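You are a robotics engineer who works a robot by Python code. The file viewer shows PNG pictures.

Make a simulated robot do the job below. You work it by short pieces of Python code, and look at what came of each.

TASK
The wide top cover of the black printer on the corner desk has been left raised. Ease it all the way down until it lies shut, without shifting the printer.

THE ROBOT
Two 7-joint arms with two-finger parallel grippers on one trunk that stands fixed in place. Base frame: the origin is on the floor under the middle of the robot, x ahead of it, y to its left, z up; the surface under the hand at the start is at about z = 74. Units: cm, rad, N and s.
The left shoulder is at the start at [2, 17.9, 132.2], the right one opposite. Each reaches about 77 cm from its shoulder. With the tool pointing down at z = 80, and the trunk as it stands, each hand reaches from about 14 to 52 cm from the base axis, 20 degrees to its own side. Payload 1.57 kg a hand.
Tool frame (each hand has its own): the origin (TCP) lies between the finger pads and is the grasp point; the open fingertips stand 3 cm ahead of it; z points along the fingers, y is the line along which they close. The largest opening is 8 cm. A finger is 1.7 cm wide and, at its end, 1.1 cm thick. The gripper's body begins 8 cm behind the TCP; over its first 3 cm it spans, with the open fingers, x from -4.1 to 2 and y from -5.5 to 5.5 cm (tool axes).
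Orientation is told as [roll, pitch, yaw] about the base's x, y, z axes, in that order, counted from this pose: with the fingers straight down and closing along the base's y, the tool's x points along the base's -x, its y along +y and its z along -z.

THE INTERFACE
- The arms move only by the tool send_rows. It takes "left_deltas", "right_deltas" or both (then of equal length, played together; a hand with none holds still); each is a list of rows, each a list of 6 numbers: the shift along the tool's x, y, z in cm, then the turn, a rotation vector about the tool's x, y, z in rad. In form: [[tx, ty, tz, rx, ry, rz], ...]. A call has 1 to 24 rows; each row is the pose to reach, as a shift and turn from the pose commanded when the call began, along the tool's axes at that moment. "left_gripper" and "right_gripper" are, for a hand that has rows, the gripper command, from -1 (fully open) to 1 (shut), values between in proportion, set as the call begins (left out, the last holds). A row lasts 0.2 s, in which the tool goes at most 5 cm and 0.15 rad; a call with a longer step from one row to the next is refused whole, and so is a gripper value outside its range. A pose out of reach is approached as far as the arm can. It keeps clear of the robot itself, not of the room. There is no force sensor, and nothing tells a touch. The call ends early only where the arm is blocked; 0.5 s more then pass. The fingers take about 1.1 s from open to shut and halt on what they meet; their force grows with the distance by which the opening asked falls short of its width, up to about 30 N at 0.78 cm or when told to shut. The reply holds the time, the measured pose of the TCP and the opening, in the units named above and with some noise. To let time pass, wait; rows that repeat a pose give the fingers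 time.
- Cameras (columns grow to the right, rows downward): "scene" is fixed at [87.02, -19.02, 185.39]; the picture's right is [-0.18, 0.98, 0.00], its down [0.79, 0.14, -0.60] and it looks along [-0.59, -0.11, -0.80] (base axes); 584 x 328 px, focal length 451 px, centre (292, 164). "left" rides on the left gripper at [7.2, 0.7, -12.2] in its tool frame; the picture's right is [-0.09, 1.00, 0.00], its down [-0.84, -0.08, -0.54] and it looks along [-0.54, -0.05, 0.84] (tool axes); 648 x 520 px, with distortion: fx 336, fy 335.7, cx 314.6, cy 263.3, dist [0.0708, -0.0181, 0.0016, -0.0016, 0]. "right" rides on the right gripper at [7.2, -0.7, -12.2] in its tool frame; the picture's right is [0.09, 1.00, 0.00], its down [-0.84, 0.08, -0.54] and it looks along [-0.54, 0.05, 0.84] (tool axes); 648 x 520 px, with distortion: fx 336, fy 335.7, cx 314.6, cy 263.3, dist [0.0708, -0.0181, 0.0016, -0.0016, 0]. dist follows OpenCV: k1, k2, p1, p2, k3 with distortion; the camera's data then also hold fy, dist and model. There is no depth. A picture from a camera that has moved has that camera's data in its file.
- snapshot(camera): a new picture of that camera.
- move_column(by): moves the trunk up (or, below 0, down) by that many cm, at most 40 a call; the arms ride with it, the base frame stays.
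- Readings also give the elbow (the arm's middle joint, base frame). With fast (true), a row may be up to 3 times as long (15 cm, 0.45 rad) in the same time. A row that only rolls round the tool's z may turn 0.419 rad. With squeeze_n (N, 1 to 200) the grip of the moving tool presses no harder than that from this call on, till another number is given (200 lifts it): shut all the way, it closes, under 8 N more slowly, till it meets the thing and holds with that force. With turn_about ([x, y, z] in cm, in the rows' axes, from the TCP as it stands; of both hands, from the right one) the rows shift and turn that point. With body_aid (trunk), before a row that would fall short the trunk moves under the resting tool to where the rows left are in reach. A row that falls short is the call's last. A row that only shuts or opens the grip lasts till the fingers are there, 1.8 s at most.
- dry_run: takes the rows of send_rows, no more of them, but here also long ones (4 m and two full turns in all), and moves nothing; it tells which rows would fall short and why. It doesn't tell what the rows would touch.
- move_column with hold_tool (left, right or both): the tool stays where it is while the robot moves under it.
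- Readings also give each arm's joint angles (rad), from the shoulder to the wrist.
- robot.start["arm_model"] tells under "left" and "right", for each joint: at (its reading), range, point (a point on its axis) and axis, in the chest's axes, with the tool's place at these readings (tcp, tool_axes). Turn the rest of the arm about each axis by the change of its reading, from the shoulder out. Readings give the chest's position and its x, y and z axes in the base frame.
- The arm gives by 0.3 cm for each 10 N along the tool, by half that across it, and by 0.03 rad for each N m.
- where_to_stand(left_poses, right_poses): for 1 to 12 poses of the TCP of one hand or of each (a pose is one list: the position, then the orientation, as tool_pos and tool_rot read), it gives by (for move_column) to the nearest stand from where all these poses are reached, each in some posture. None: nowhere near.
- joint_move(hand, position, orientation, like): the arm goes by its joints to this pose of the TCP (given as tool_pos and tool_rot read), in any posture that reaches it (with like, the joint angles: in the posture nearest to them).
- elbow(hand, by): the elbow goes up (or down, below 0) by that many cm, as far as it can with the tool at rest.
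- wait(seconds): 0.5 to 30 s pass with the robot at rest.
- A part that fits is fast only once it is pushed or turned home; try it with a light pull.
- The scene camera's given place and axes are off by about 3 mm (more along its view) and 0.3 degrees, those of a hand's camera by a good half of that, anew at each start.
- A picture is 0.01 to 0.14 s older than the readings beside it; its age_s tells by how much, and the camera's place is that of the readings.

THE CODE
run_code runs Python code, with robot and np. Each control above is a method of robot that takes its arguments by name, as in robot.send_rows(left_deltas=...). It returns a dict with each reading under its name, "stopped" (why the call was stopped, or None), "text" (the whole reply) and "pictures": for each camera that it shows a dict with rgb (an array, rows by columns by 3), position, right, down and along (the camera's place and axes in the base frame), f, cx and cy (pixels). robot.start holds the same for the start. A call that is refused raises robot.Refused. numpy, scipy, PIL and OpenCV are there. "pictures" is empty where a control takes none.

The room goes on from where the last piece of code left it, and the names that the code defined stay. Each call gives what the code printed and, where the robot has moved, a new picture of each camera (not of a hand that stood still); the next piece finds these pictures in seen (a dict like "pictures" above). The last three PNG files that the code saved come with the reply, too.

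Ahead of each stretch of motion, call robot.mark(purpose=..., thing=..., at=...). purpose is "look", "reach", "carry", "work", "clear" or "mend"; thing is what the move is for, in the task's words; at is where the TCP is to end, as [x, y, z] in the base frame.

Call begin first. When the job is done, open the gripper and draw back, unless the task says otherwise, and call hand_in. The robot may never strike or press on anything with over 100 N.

Request:
begin()

```text
The code runs in /workdir/runs/start0.
time_s: 0.0
left_tool_pos: [39.8, -3.8, 139.41]
left_tool_rot: [0.001, 0.0, 0.0]
left_width: 7.97
left_joint angles: [2.149, 0.035, -1.445, 0.984, -1.136, 1.988, -2.061]
left_elbow: [26.22, 16.26, 148.46]
right_tool_pos: [33.27, -46.98, 140.49]
right_tool_rot: [0.001, -0.001, 0.0]
right_width: 8.01
right_joint angles: [2.176, 0.134, 1.3, 1.005, 1.117, 2.011, 1.817]
right_elbow: [24.91, -24.73, 148.62]
trunk travel left (down, up): [-37.5, 19.5]
chest position: [0.09, -0.07, 132.34]
chest axes: [[1.0, 0.0002, 0.0], [-0.0002, 1.0, 0.0], [0.0, 0.0, 1.0]]
at 0 s; pictures: scene, right, left
```

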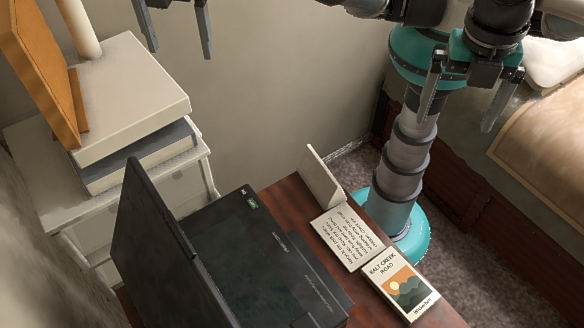

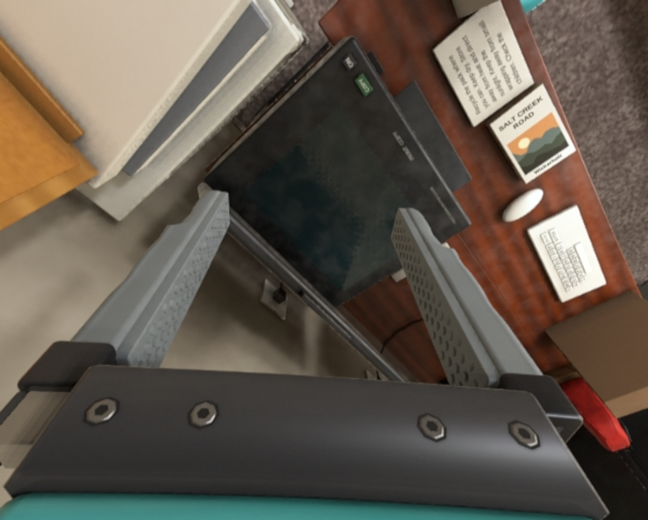

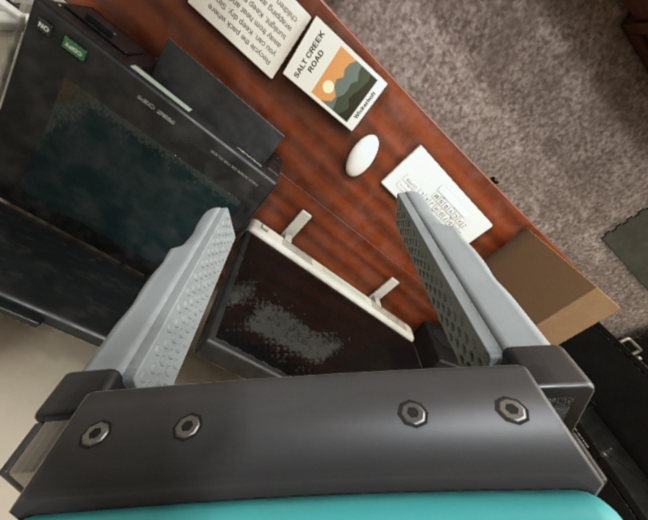

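```python
import numpy as np, cv2
from PIL import Image
S=robot.start
print({k:(v if k not in('pictures',) else None) for k,v in S.items()})
for k,p in S['pictures'].items():
    print(k,{a:(b if a!='rgb' else b.shape) for a,b in p.items()})
    im=Image.fromarray(p['rgb']); im=im.resize((im.width*(3 if k=='scene' else 2),im.height*(3 if k=='scene' else 2)),Image.LANCZOS); im.save(k+'0.png')
```

```text
{'stopped': None, 'text': 'time_s: 0.0\nleft_tool_pos: [39.8, -3.8, 139.41]\nleft_tool_rot: [0.001, 0.0, 0.0]\nleft_width: 7.97\nleft_joint angles: [2.149, 0.035, -1.445, 0.984, -1.136, 1.988, -2.061]\nleft_elbow: [26.22, 16.26, 148.46]\nright_tool_pos: [33.27, -46.98, 140.49]\nright_tool_rot: [0.001, -0.001, 0.0]\nright_width: 8.01\nright_joint angles: [2.176, 0.134, 1.3, 1.005, 1.117, 2.011, 1.817]\nright_elbow: [24.91, -24.73, 148.62]\ntrunk travel left (down, up): [-37.5, 19.5]\nchest position: [0.09, -0.07, 132.34]\nchest axes: [[1.0, 0.0002, 0.0], [-0.0002, 1.0, 0.0], [0.0, 0.0, 1.0]]', 'time_s': 0.0, 'left_tool_pos': [39.8, -3.8, 139.41], 'left_tool_rot': [0.001, 0.0, 0.0], 'left_width': 7.97, 'left_joint angles': [2.149, 0.035, -1.445, 0.984, -1.136, 1.988, -2.061], 'left_elbow': [26.22, 16.26, 148.46], 'right_tool_pos': [33.27, -46.98, 140.49], 'right_tool_rot': [0.001, -0.001, 0.0], 'right_width': 8.01, 'right_joint angles': [2.176, 0.134, 1.3, 1.005, 1.117, 2.011, 1.817], 'right_elbow': [24.91, -24.73, 148.62], 'trunk travel left (down, up)': [-37.5, 19.5], 'chest position': [0.09, -0.07, 132.34], 'chest axes': [[1.0, 0.0002, 0.0], [-0.0002, 1.0, 0.0], [0.0, 0.0, 1.0]], 'pictures': None, 'arm_model': {'left': {'at': [2.14798, 0.0356, -1.44478, 0.98384, -1.13586, 1.98845, -2.06176], 'range': [[-1.15192, 2.96706], [-0.40143, 2.56563], [-2.56563, 2.56563], [0.03491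, 2.51327], [-2.86234, 2.86234], [-2.00713, 2.00713], [-3.00197, 3.00197]], 'point': [[2.0, 11.32, 0.0], [2.0, 17.92, 0.0], [9.32, 18.23, 4.76], [26.28, 16.15, 16.23], [32.02, 10.86, 20.81], [39.91, -3.87, 28.23], [39.91, -3.87, 22.73]], 'axis': [[0.0, -1.0, 0.0], [-0.5456, 0.0, 0.838], [-0.8375, -0.0355, -0.5453], [0.5451, -0.1256, -0.8289], [-0.4313, 0.8059, -0.4057], [0.8817, 0.4718, -0.0001], [0.0, 0.0001, 1.0]], 'slides': [False, False, False, False, False, False, False], 'tcp': [39.91, -3.88, 7.23], 'tool_axes': [[-1.0, -0.0005, 0.0], [-0.0005, 1.0, -0.0001], [0.0, -0.0001, -1.0]]}, 'right': {'at': [2.17573, 0.13369, 1.30079, 1.00496, 1.11666, 2.00992, 1.81654], 'range': [[-1.15192, 2.96706], [-0.40143, 2.56563], [-2.56563, 2.56563], [0.03491, 2.51327], [-2.86234, 2.86234], [-2.00713, 2.00713], [-3.00197, 3.00197]], 'point': [[2.0, -11.32, 0.0], [2.0, -17.92, 0.0], [9.12, -19.09, 4.92], [25.01, -24.51, 16.83], [29.24, -30.93, 21.61], [33.26, -46.97, 29.39], [33.26, -46.97, 23.89]], 'axis': [[0.0, -1.0, 0.0], [0.5687, 0.0, -0.8226], [0.8152, -0.1333, 0.5636], [0.5188, -0.2643, -0.813], [0.2198, -0.8778, 0.4257], [0.97, 0.2431, 0.0003], [0.0005, -0.0004, -1.0]], 'slides': [False, False, False, False, False, False, False], 'tcp': [33.27, -46.98, 8.39], 'tool_axes': [[-1.0, 0.0002, -0.0005], [0.0002, 1.0, -0.0004], [0.0005, -0.0004, -1.0]]}}}
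scene {'position': array([ 87.02, -19.02, 185.39]), 'right': array([-0.1778,  0.9841,  0.    ]), 'down': array([ 0.7875,  0.1423, -0.5996]), 'along': array([-0.5901, -0.1066, -0.8003]), 'f': 450.6, 'cx': 292.0, 'cy': 164.0, 'age_s': 0.115, 'rgb': (328, 584, 3)}
right {'position': array([ 26.03, -47.65, 152.66]), 'right': array([-9.190e-02,  9.958e-01, -3.000e-04]), 'down': array([0.8371, 0.0775, 0.5416]), 'along': array([ 0.5393,  0.0495, -0.8407]), 'f': 336.0, 'cx': 314.6, 'cy': 263.3, 'fy': 335.7, 'dist': array([ 0.0708, -0.0181,  0.0016, -0.0016,  0.    ]), 'model': 'radial', 'age_s': 0.131, 'rgb': (520, 648, 3)}
left {'position': array([ 32.76,  -3.27, 151.56]), 'right': array([ 9.180e-02,  9.958e-01, -6.000e-04]), 'down': array([ 0.8364, -0.0768,  0.5428]), 'along': array([ 0.5404, -0.0503, -0.8399]), 'f': 336.0, 'cx': 314.6, 'cy': 263.3, 'fy': 335.7, 'dist': array([ 0.0708, -0.0181,  0.0016, -0.0016,  0.    ]), 'model': 'radial', 'age_s': 0.119, 'rgb': (520, 648, 3)}
at 0 s; pictures: scene0.png, right0.png, left0.png
```

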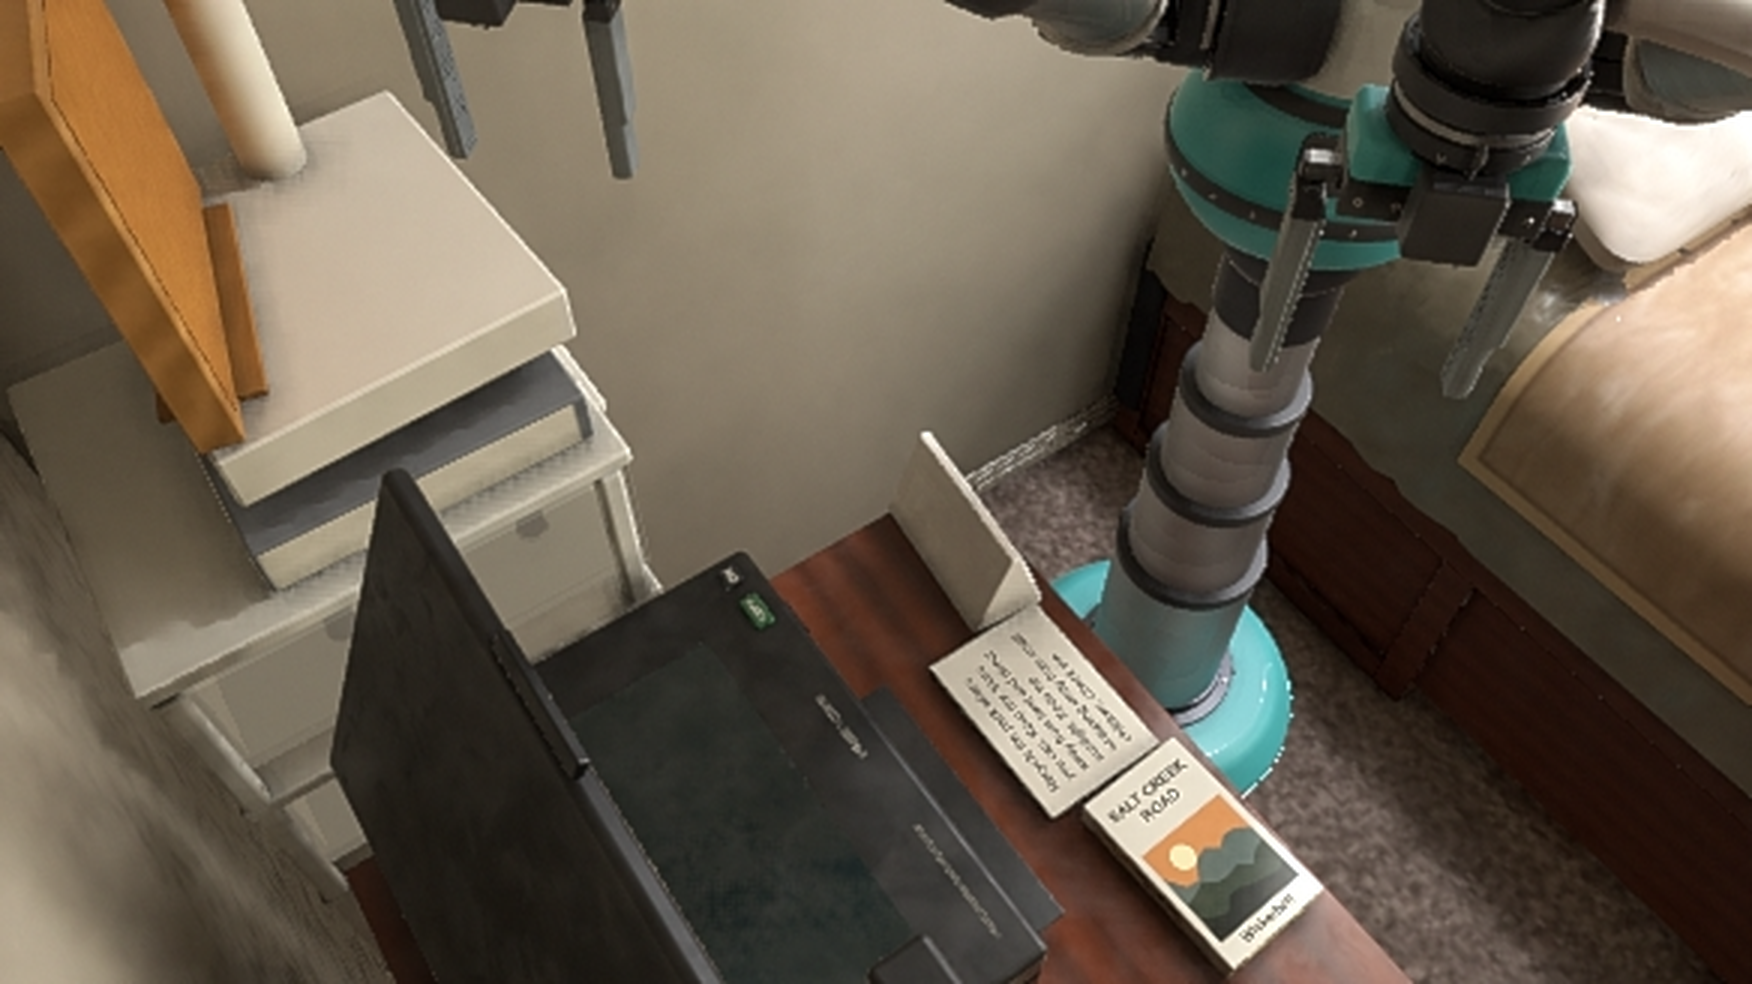

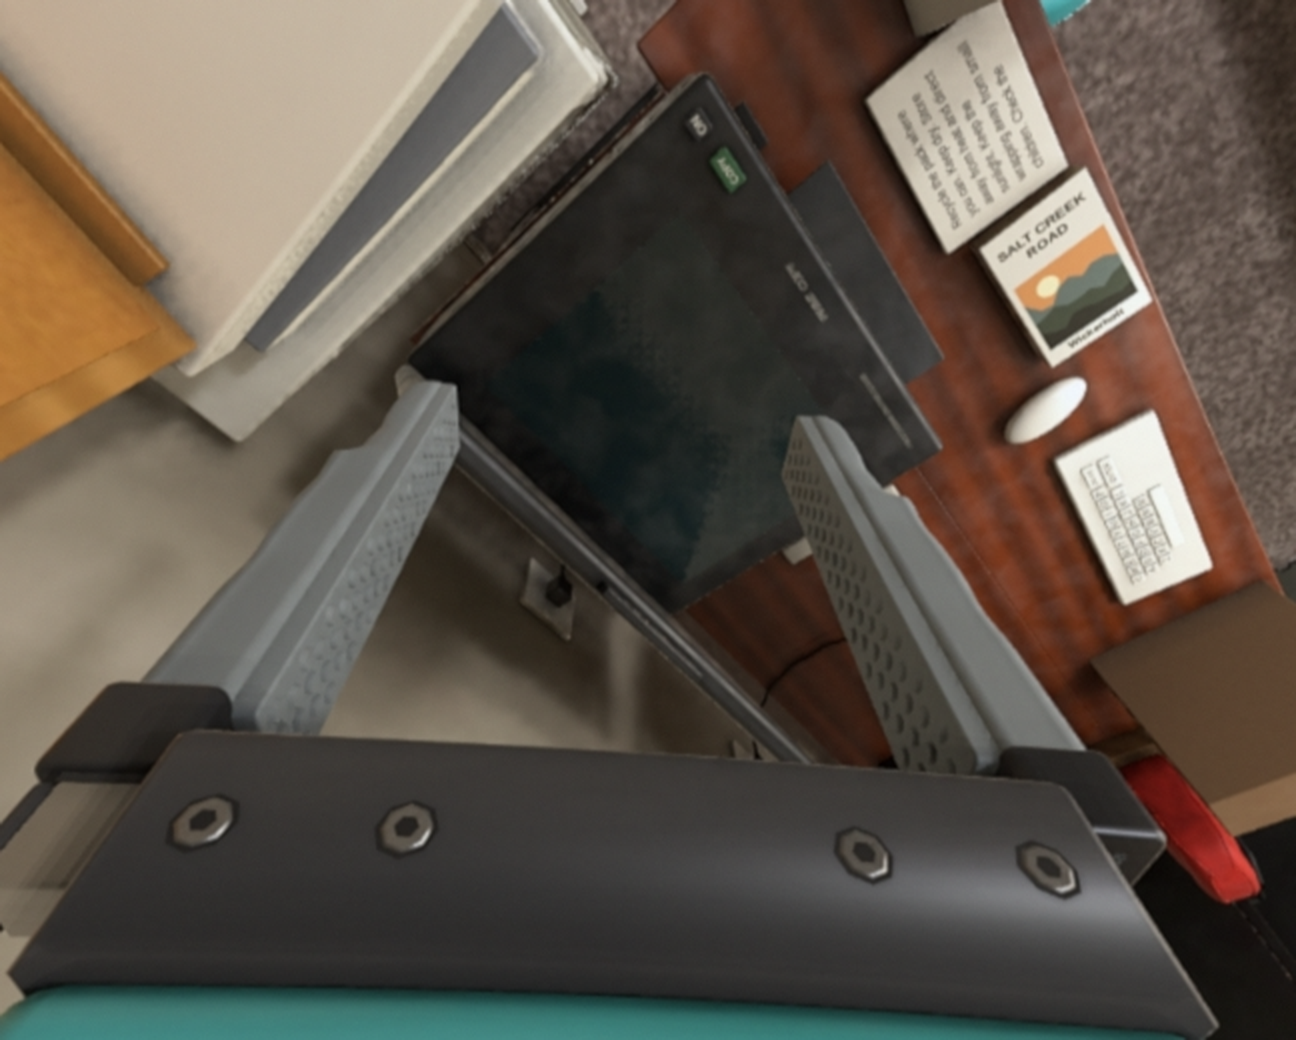

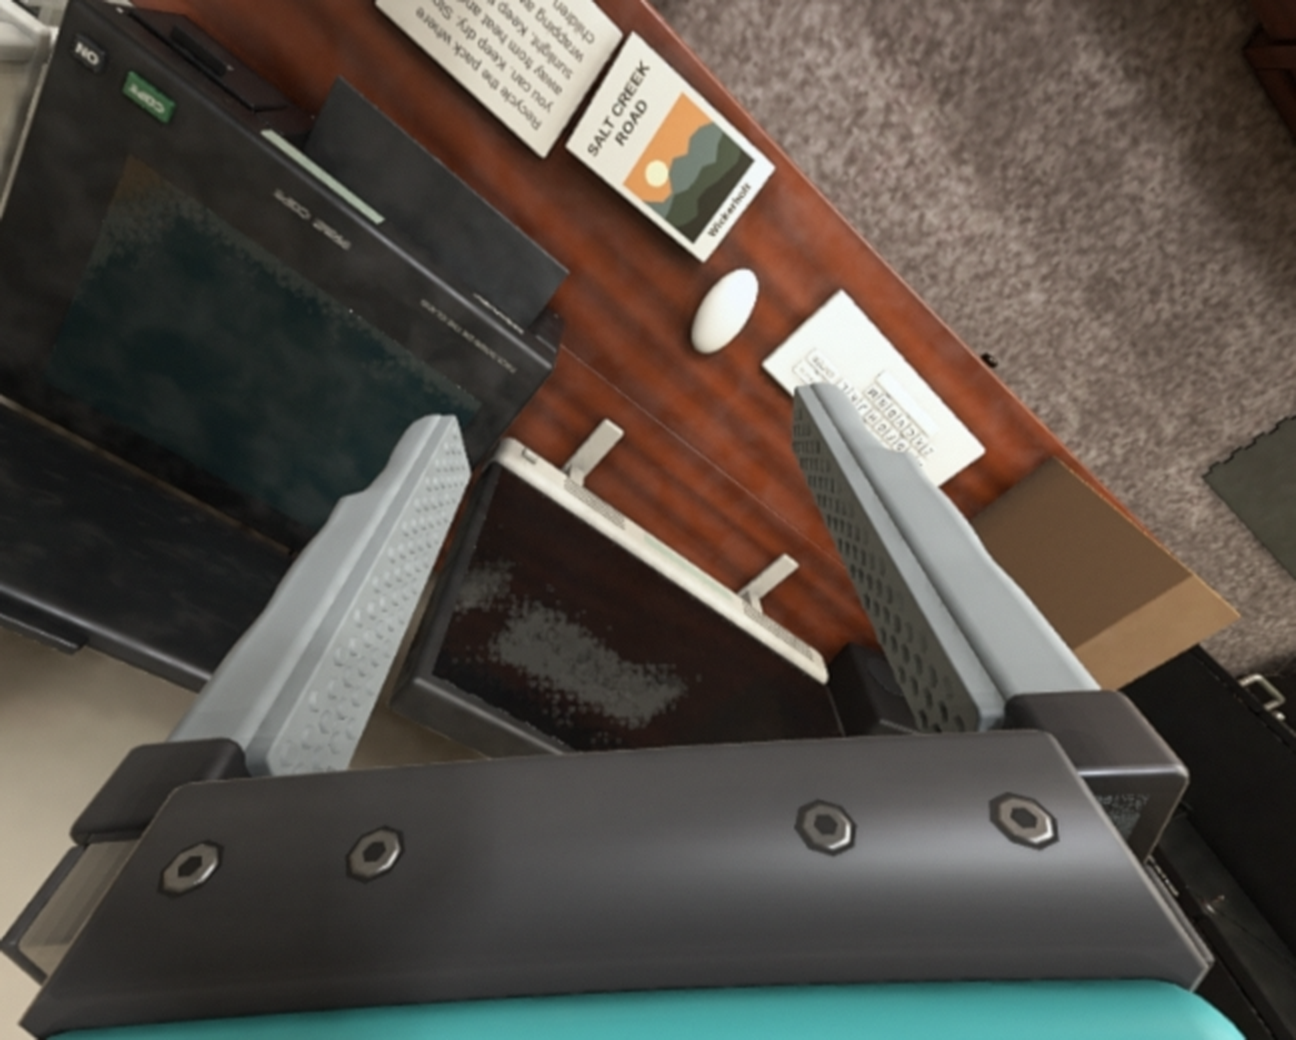

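```python
P0=S['pictures']
def ray(p,u,v):
    if 'dist' in p:
        K=np.array([[p['f'],0,p['cx']],[0,p.get('fy',p['f']),p['cy']],[0,0,1]])
        x,y=cv2.undistortPoints(np.array([[[u,v]]],float),K,np.array(p['dist'],float))[0,0]
    else: x,y=(u-p['cx'])/p['f'],(v-p['cy'])/p['f']
    d=x*np.array(p['right'])+y*np.array(p['down'])+np.array(p['along'])
    return np.array(p['position'],float),d/np.linalg.norm(d)
def proj(p,X):
    X=np.atleast_2d(X)-p['position']
    c=np.stack([X@p['right'],X@p['down'],X@p['along']],1)
    K=np.array([[p['f'],0,p['cx']],[0,p.get('fy',p['f']),p['cy']],[0,0,1]])
    return cv2.projectPoints(c.astype(float),np.zeros(3),np.zeros(3),K,np.array(p.get('dist',np.zeros(5)),float))[0][:,0]
def tri(obs):
    A=np.zeros((3,3));b=np.zeros(3)
    for p,u,v in obs:
        o,d=ray(p,u,v);M=np.eye(3)-np.outer(d,d);A+=M;b+=M@o
    X=np.linalg.solve(A,b)
    return X.round(2),[ (proj(p,X)[0]-[u,v]).round(1) for p,u,v in obs]
def onz(p,u,v,z):
    o,d=ray(p,u,v);return (o+d*(z-o[2])/d[2]).round(2)
from PIL import ImageDraw
def crop(p,box,sc,name,gam=0.55,pts=None,lines=None,grid=20):
    a=(255*(p['rgb']/255.)**gam).astype(np.uint8)
    im=Image.fromarray(a).crop(box);im=im.resize((im.width*sc,im.height*sc),Image.BICUBIC)
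    d=ImageDraw.Draw(im)
    f=lambda u,v:((u-box[0]+.5)*sc,(v-box[1]+.5)*sc)
    for u in range((box[0]//grid+1)*grid,box[2],grid):
        x=f(u,0)[0];d.line([(x,0),(x,8)],fill='yellow');d.text((x+2,8),str(u),fill='yellow')
    for v in range((box[1]//grid+1)*grid,box[3],grid):
        y=f(0,v)[1];d.line([(0,y),(8,y)],fill='yellow');d.text((10,y-4),str(v),fill='yellow')
    if pts is not None:
        for u,v in proj(p,pts):
            x,y=f(u,v);d.ellipse([x-3,y-3,x+3,y+3],outline='red')
    if lines is not None:
        for a_,b_ in lines:
            q=proj(p,np.linspace(a_,b_,20));d.line([f(*r) for r in q],fill='cyan')
    im.save(name)
crop(P0['scene'],(90,140,370,328),6,'a.png')
crop(P0['right'],(180,20,490,400),4,'b.png')
crop(P0['left'],(0,0,310,380),4,'c.png')
sc,rc,lc=P0['scene'],P0['right'],P0['left']
print('ON',tri([(sc,731/3-.5,577/3-.5),(rc,698/2-.5,126/2-.5),(lc,88/2-.5,53/2-.5)]))
print('COPY',tri([(sc,757/3-.5,611/3-.5),(rc,728/2-.5,170/2-.5),(lc,148/2-.5,97/2-.5)]))
print('corner',tri([(sc,1045/3-.5,950/3-.5),(rc,941/2-.5,447/2-.5),(lc,555/2-.5,365/2-.5)]))
print('book',tri([(sc,1183/3-.5,857/3-.5),(rc,1047/2-.5,288/2-.5),(lc,657/2-.5,174/2-.5)]))
```

```text
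ON (array([ 28.04, -42.05,  90.45]), [array([0.4, 0.8]), array([ 0.5, -0.7]), array([-2. , -0.4])])
COPY (array([ 30.82, -39.18,  90.37]), [array([0.3, 0.7]), array([ 0.4, -0.3]), array([-1.7, -0.5])])
corner (array([ 53.9 , -12.74,  89.02]), [array([0.8, 0.8]), array([ 0.6, -0.4]), array([-1.5, -0. ])])
book (array([40.04, -1.58, 77.03]), [array([0.3, 0.7]), array([ 1.1, -0.5]), array([-1.2, -0.1])])
at 0 s; pictures: a.png, b.png, c.png
```

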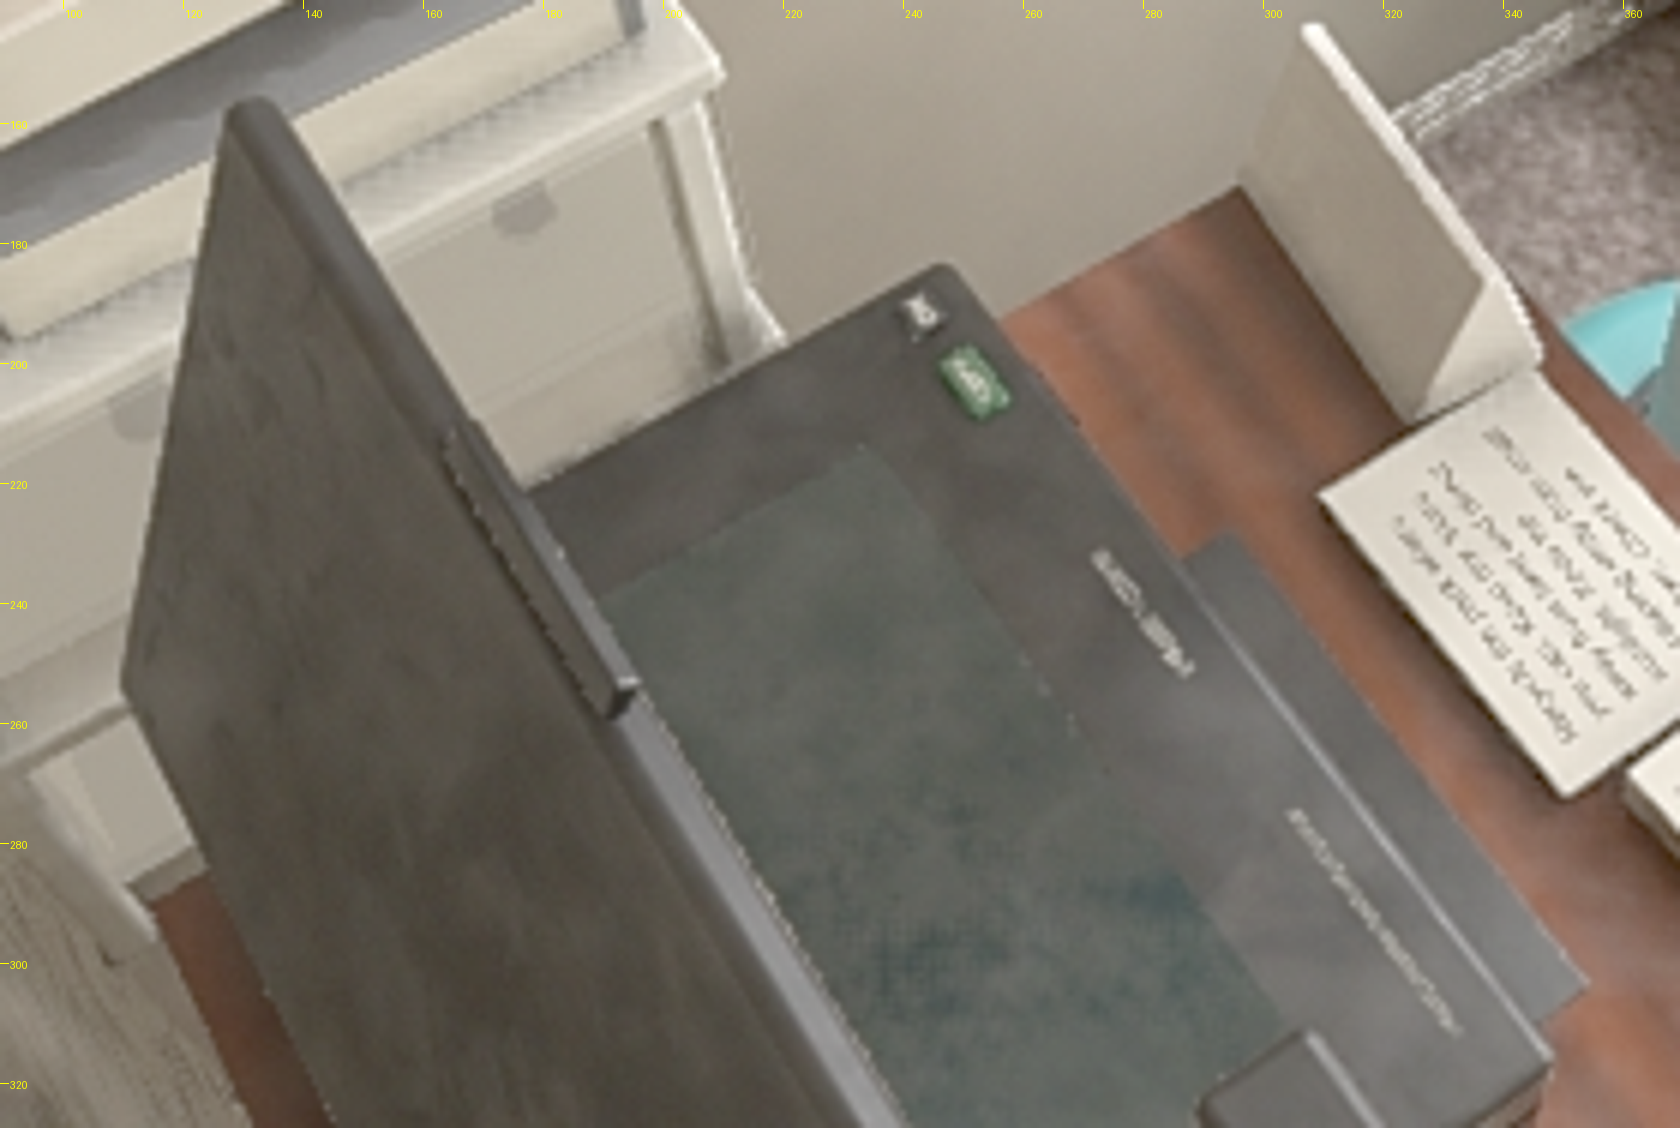

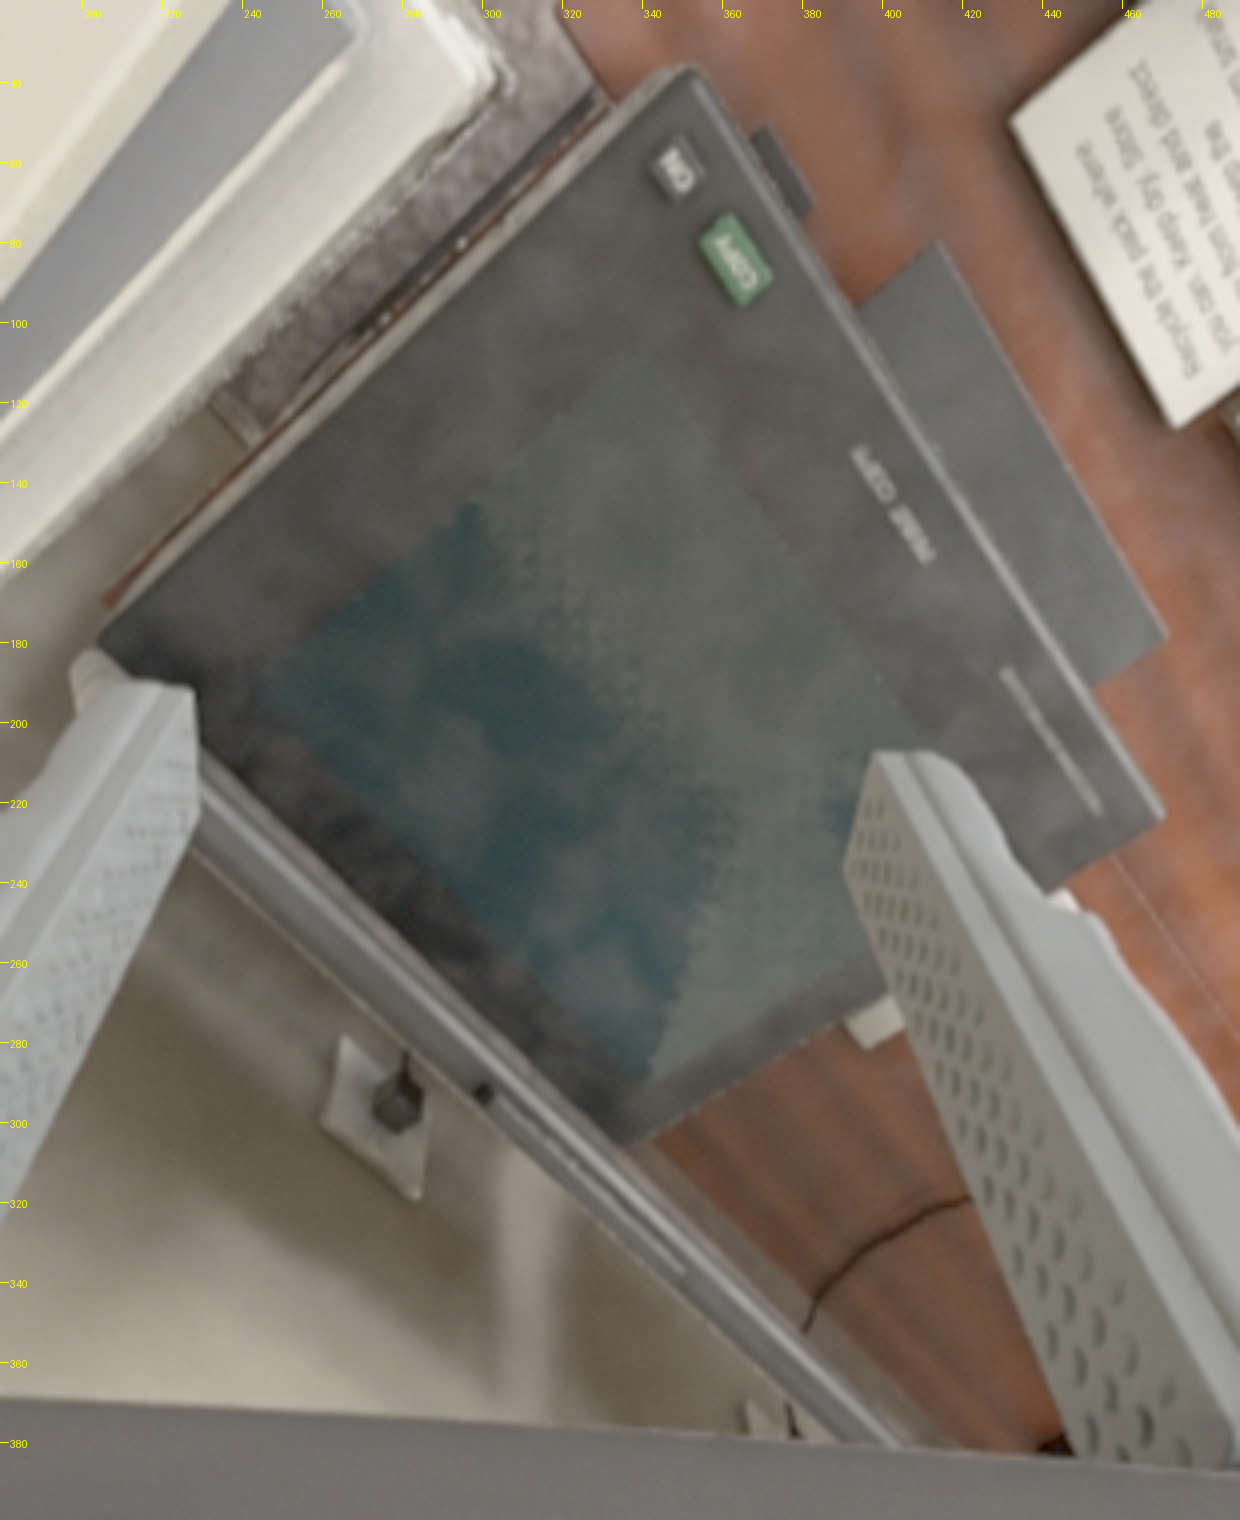

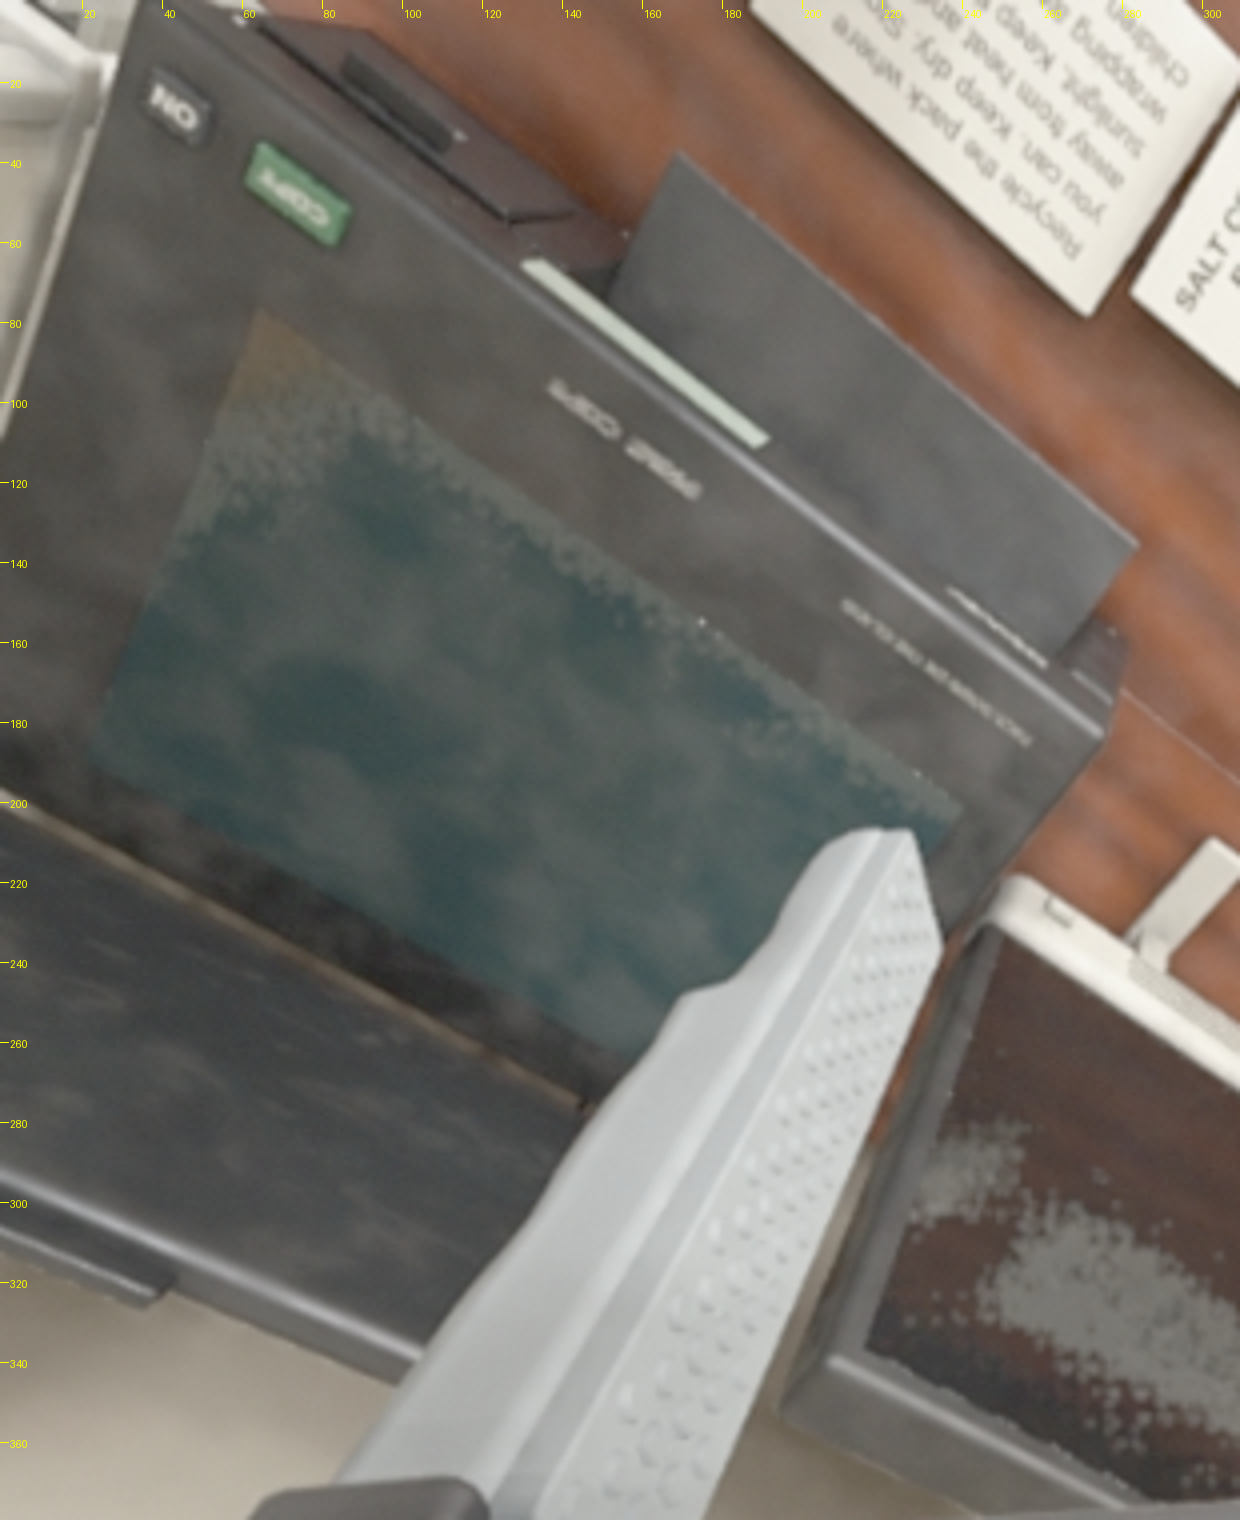

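```python
print('tabL',tri([(sc,194,253.5),(rc,350,337),(lc,37,324)]))
print('tabR',tri([(sc,166.5,211),(rc,302,295)]))
print('lid top corner',tri([(sc,131,158),(rc,201,185)]))
print('front R',tri([(sc,246.5,184.5),(rc,351.5,38)]))
print('glass FR',tri([(sc,233,213.5),(rc,339,107),(lc,64,77)]))
print('glass BR',tri([(rc,243,191),(lc,22,191)]))
for z in (89.5,90):
  print(z)
  print('glass FL',onz(lc,240,201,z),'glass BL',onz(rc,340,290,z))
  print('back R',onz(rc,204,178,z),'back L',onz(rc,336,305,z))
  print('hinge line left cam',onz(lc,0,198,z),onz(lc,144,275,z))
  print('front',onz(rc,351.5,38,z),onz(rc,470,223,z),onz(lc,275,183,z),onz(sc,348,315.5,z))
for z in (90,91,92,93): print('lid bottom corner',onz(sc,109.5,254,z),onz(sc,144,327,z))
print('monitor top',tri([(sc,307.5,312),(lc,207,339)]))
print('monitor top back',tri([(sc,289,324),(lc,194,351)]))
```

```text
tabL (array([ 58.82, -39.83, 119.6 ]), [array([0.6, 0.5]), array([-0.2,  0.9]), array([-1., -1.])])
tabR (array([ 52.07, -46.87, 119.62]), [array([ 0.2, -0. ]), array([-0.3,  0.1])])
lid top corner (array([ 40.22, -59.04, 116.35]), [array([0.4, 0.1]), array([-0.6,  0.1])])
front R (array([ 25.03, -42.07,  89.73]), [array([ 0., -0.]), array([-0.1,  0. ])])
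glass FR (array([ 34.39, -42.81,  90.1 ]), [array([1.3, 1. ]), array([-0.4, -0.8]), array([-2.5,  0.1])])
glass BR (array([ 51.4 , -59.45,  89.48]), [array([-0.3,  1.5]), array([-0.2, -1.6])])
89.5
glass FL [ 56.91 -20.16  89.5 ] glass BL [ 73.45 -37.29  89.5 ]
back R [ 49.22 -66.64  89.5 ] back L [ 78.06 -37.65  89.5 ]
hinge line left cam [ 52.7  -64.22  89.5 ] [ 72.28 -44.76  89.5 ]
front [ 25.02 -42.05  89.5 ] [ 53.79 -13.09  89.5 ] [ 53.92 -12.79  89.5 ] [ 53.77 -12.94  89.5 ]
90
glass FL [ 56.71 -20.02  90.  ] glass BL [ 73.07 -37.37  90.  ]
back R [ 49.04 -66.49  90.  ] back L [ 77.65 -37.73  90.  ]
hinge line left cam [ 52.54 -63.73  90.  ] [ 71.96 -44.43  90.  ]
front [ 25.03 -42.09  90.  ] [ 53.57 -13.37  90.  ] [ 53.75 -12.72  90.  ] [ 53.94 -12.97  90.  ]
lid bottom corner [ 49.61 -68.45  90.  ] [ 63.87 -54.5   90.  ]
lid bottom corner [ 50.01 -67.93  91.  ] [ 64.12 -54.13  91.  ]
lid bottom corner [ 50.4  -67.41  92.  ] [ 64.36 -53.76  92.  ]
lid bottom corner [ 50.79 -66.89  93.  ] [ 64.6  -53.38  93.  ]
monitor top (array([ 64.51, -20.72, 118.83]), [array([0.3, 0.1]), array([-0.3, -0. ])])
monitor top back (array([ 66.68, -23.11, 118.71]), [array([0.2, 0.1]), array([-0.3, -0. ])])
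at 0 s; pictures: none, as the robot has not moved
```

```python
crop(rc,(270,265,390,375),12,'a.png',grid=10)
crop(sc,(150,195,220,275),16,'b.png',grid=10)
crop(lc,(0,270,110,360),12,'c.png',grid=10)
O=np.array([25.03,-42.07,0]);th=np.radians(45.35)
U=np.array([np.cos(th),np.sin(th),0]);B=np.array([np.sin(th),-np.cos(th),0]);Z=np.array([0,0,1.])
def toP(X): X=np.array(X)-O; return np.array([X@U,X@B,X@Z]).round(2)
def frP(u,b,z): return O+u*U+b*B+z*Z
for k in (sc,rc,lc): print(toP(k['position']))
print('tent',tri([(sc,308,144.5),(sc,308,144.5)]) if 0 else onz(sc,296,170,74),onz(sc,326,208,74),onz(sc,346,200,74))
```

```text
[ 59.96  27.9  185.39]
[ -3.27   4.63 152.66]
[ 33.04 -21.77 151.56]
tent [  6.93 -32.25  74.  ] [ 18.72 -21.41  74.  ] [ 14.99 -16.04  74.  ]
at 0 s; pictures: a.png, b.png, c.png
```

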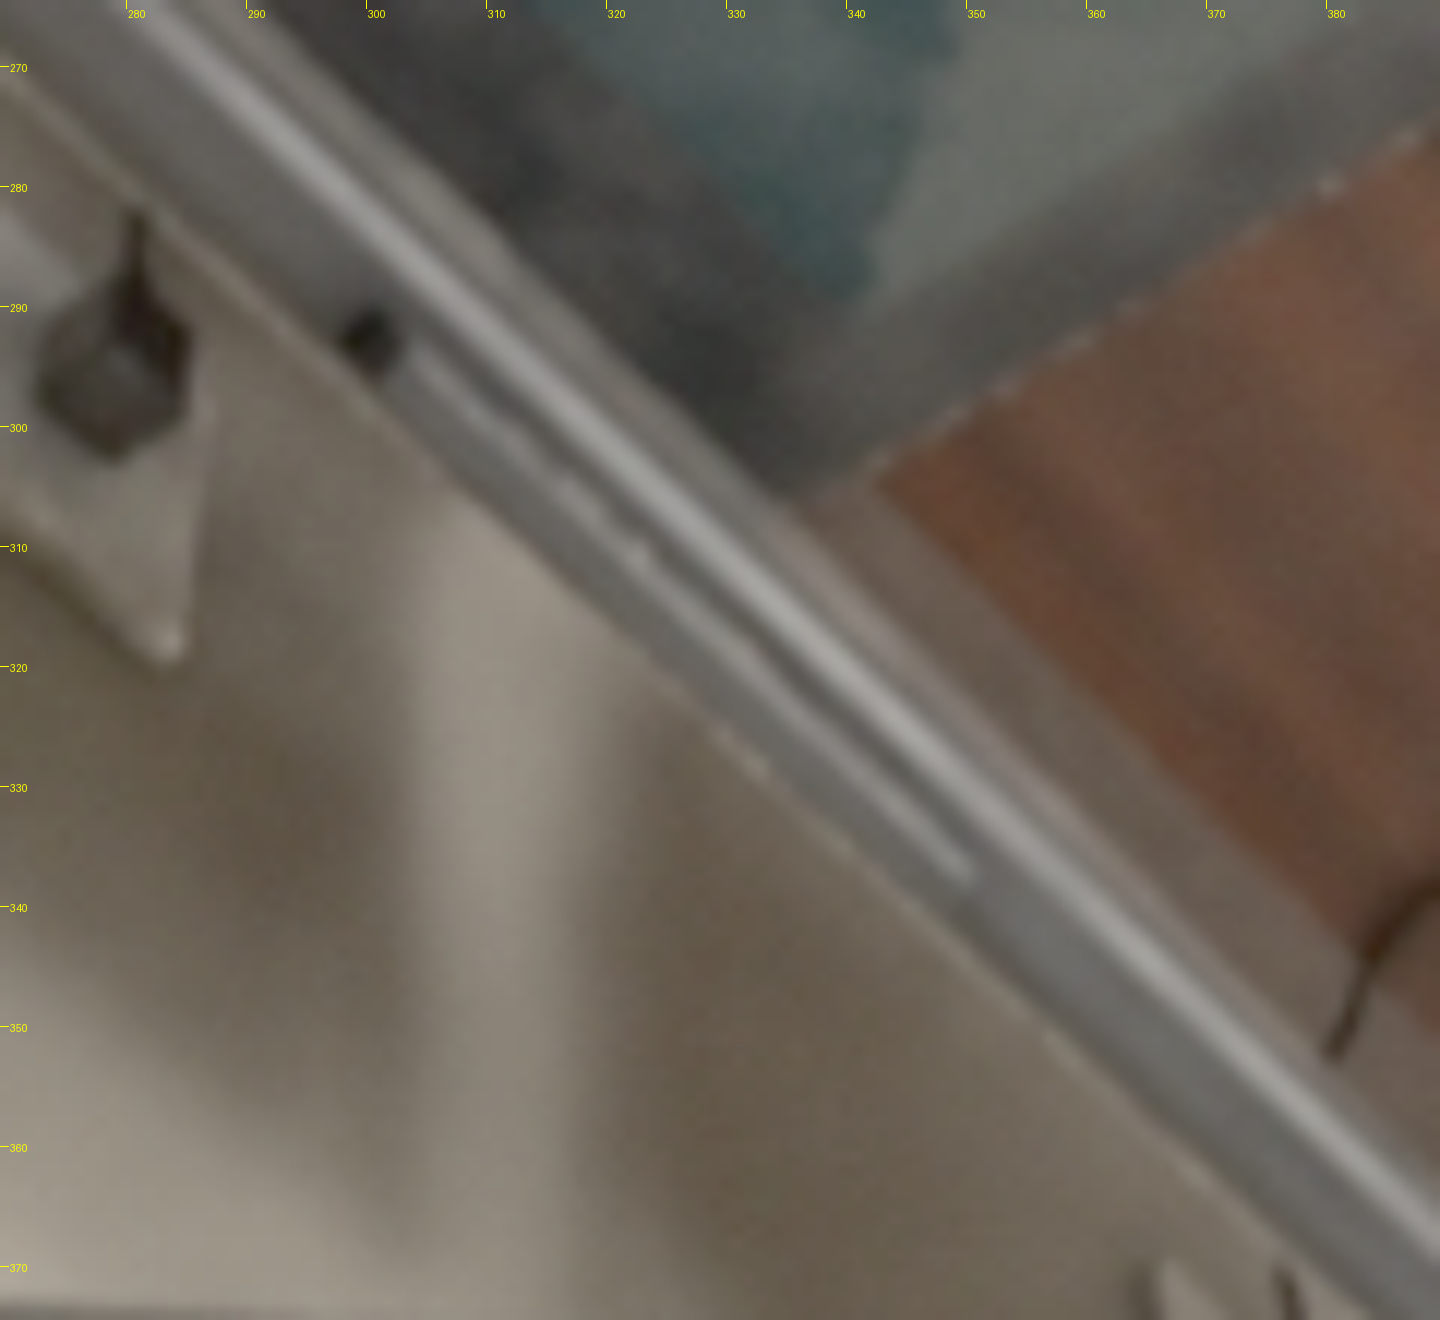

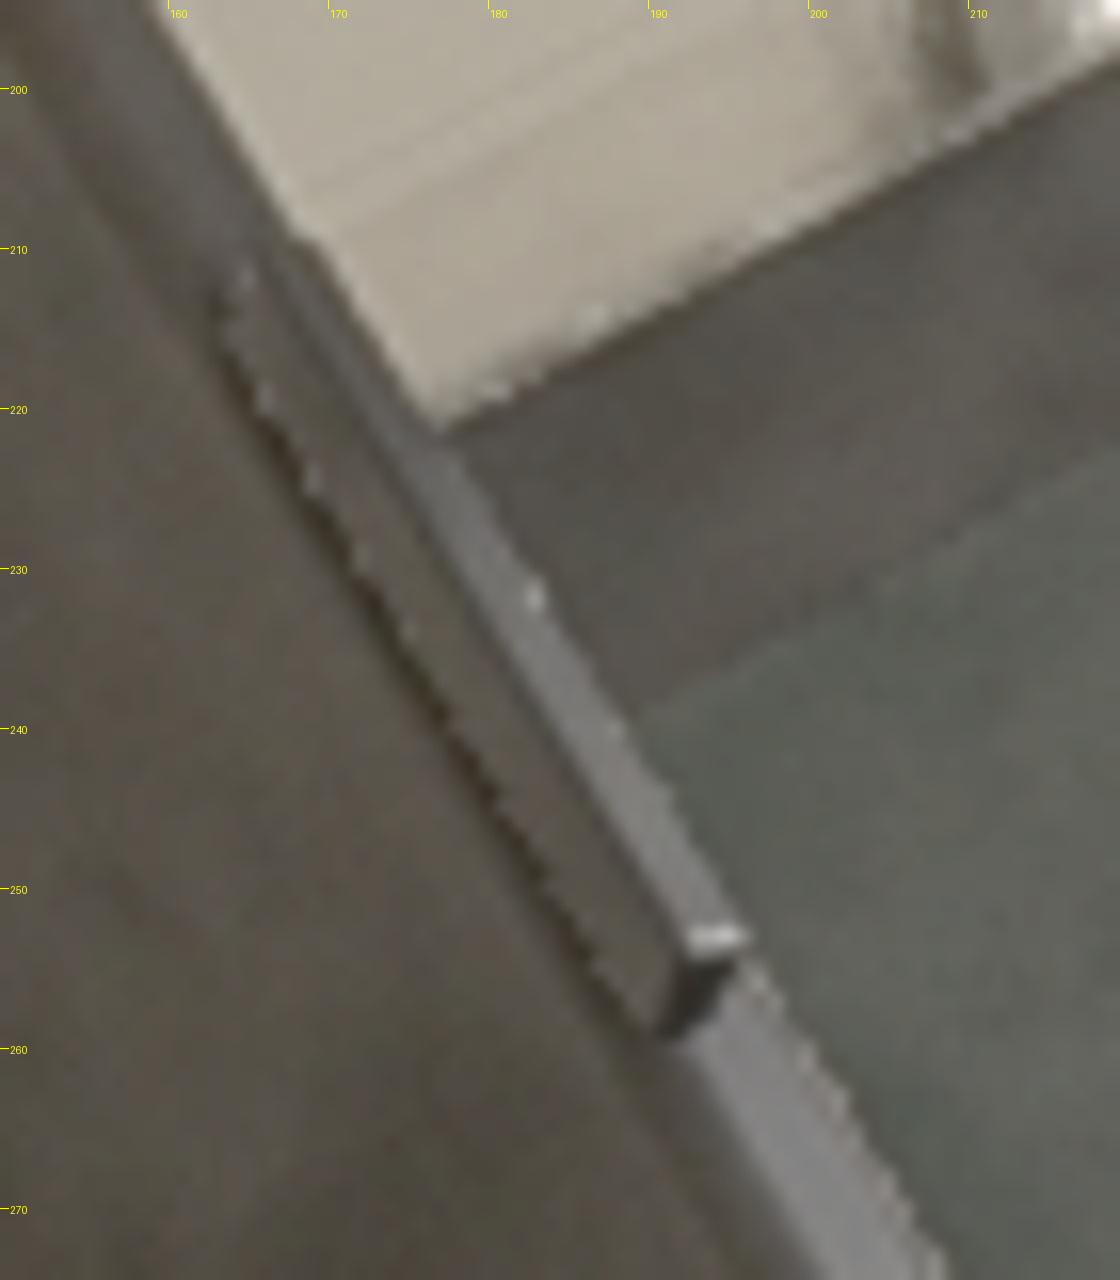

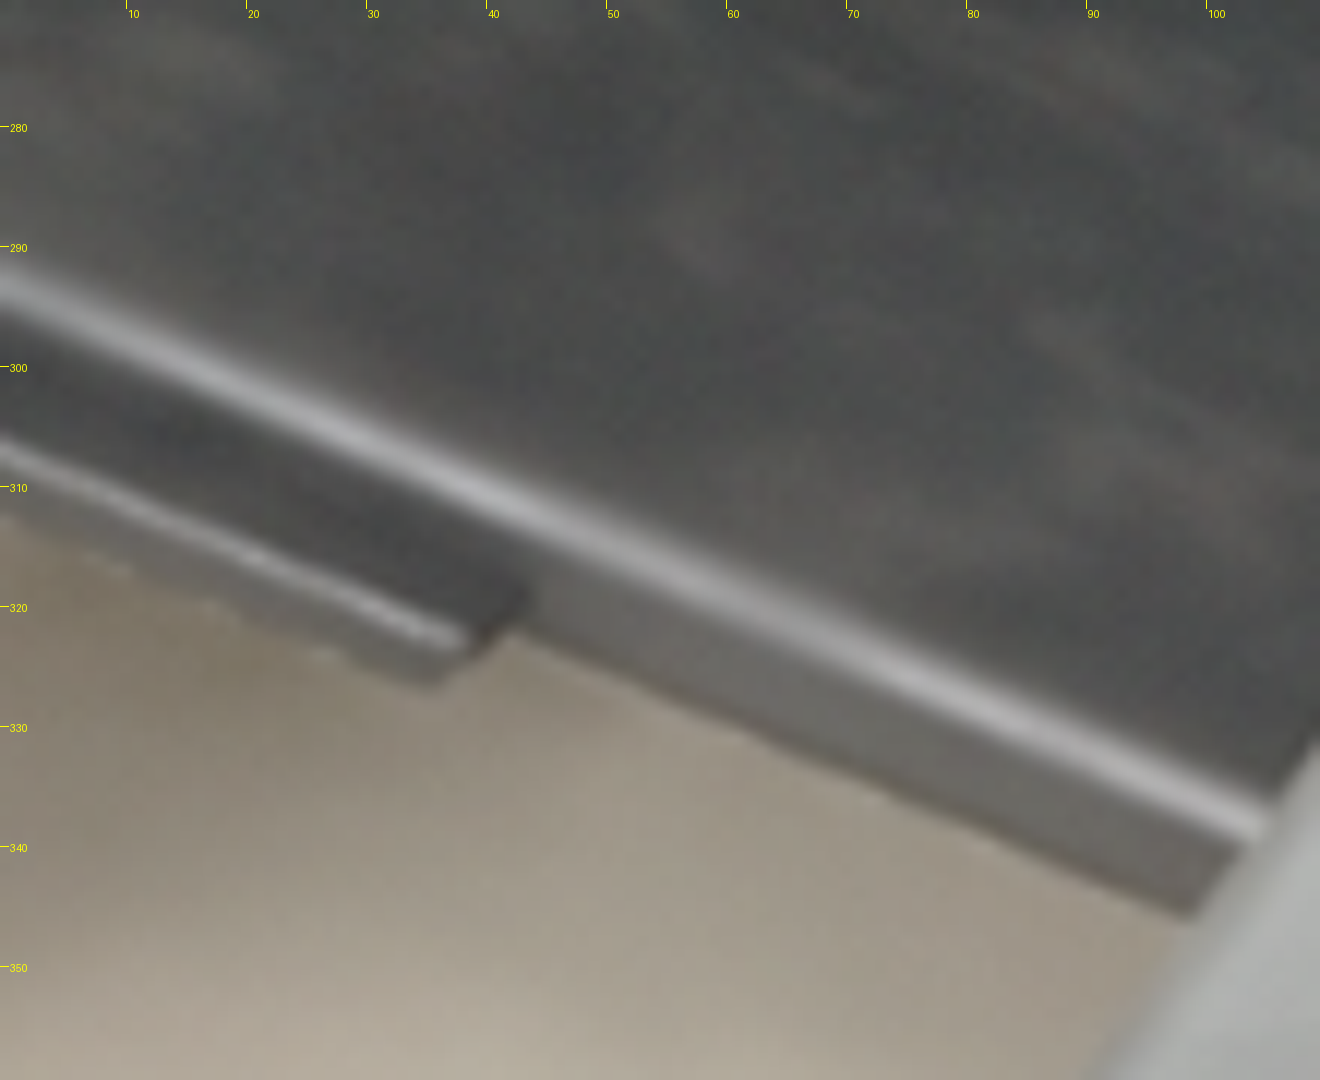

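```python
def line2(p,u,v):
    o,d=ray(p,u,v);o=toP(o);return o[1:],np.array([d@B,d@Z])/np.hypot(d@B,d@Z)
def x2(obs):
    A=np.zeros((2,2));b=np.zeros(2);L=[line2(*o) for o in obs]
    for o,d in L:
        M=np.eye(2)-np.outer(d,d);A+=M;b+=M@o
    X=np.linalg.solve(A,b)
    return X.round(2),[round(float((X-o)[0]*d[1]-(X-o)[1]*d[0]),2) for o,d in L]
print('tab tip under',x2([(sc,195.5,253),(rc,349.5,336.5),(lc,38,322.5)]))
print('tab tip top',x2([(sc,192.3,253.7),(rc,330,325),(lc,35,326.5)]))
print('lid front under',x2([(sc,204.5,268),(rc,340,322),(lc,80,326)]))
print('lid front top',x2([(sc,197,270),(rc,290,289),(lc,98,346)]))
print('lid back under',x2([(rc,336,305),(lc,144,275)]))
print('front edge',x2([(sc,348,315.5),(rc,470,223),(lc,275,183)]))
for o in [(sc,109.5,254),(sc,144,327),(rc,336,305),(rc,204,178),(lc,144,275),(lc,0,198)]:
    p,d=line2(*o);print([(z,round(float(p[0]+d[0]*(z-p[1])/d[1]),2)) for z in (89.5,90,90.5,91,92)])
print(toP(tri([(sc,131,158),(rc,201,185)])[0]))
```

```text
tab tip under (array([ 22.28, 119.6 ]), [-0.02, 0.04, -0.03])
tab tip top (array([ 22.79, 119.9 ]), [-0.04, 0.07, -0.05])
lid front under (array([ 22.29, 117.9 ]), [-0.13, 0.26, -0.16])
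lid front top (array([ 23.43, 118.63]), [-0.08, 0.17, -0.11])
lid back under (array([33.68, 91.48]), [-0.0, 0.0])
front edge (array([1.000e-02, 8.947e+01]), [-0.05, 0.07, -0.03])
[(89.5, 36.07), (90, 36.03), (90.5, 35.98), (91, 35.94), (92, 35.86)]
[(89.5, 36.41), (90, 36.37), (90.5, 36.32), (91, 36.28), (92, 36.19)]
[(89.5, 34.62), (90, 34.38), (90.5, 34.14), (91, 33.91), (92, 33.43)]
[(89.5, 34.48), (90, 34.24), (90.5, 34.01), (91, 33.77), (92, 33.3)]
[(89.5, 35.5), (90, 35.04), (90.5, 34.58), (91, 34.12), (92, 33.2)]
[(89.5, 35.25), (90, 34.79), (90.5, 34.33), (91, 33.87), (92, 32.95)]
[ -1.4   22.73 116.35]
at 0 s; pictures: none, as the robot has not moved
```

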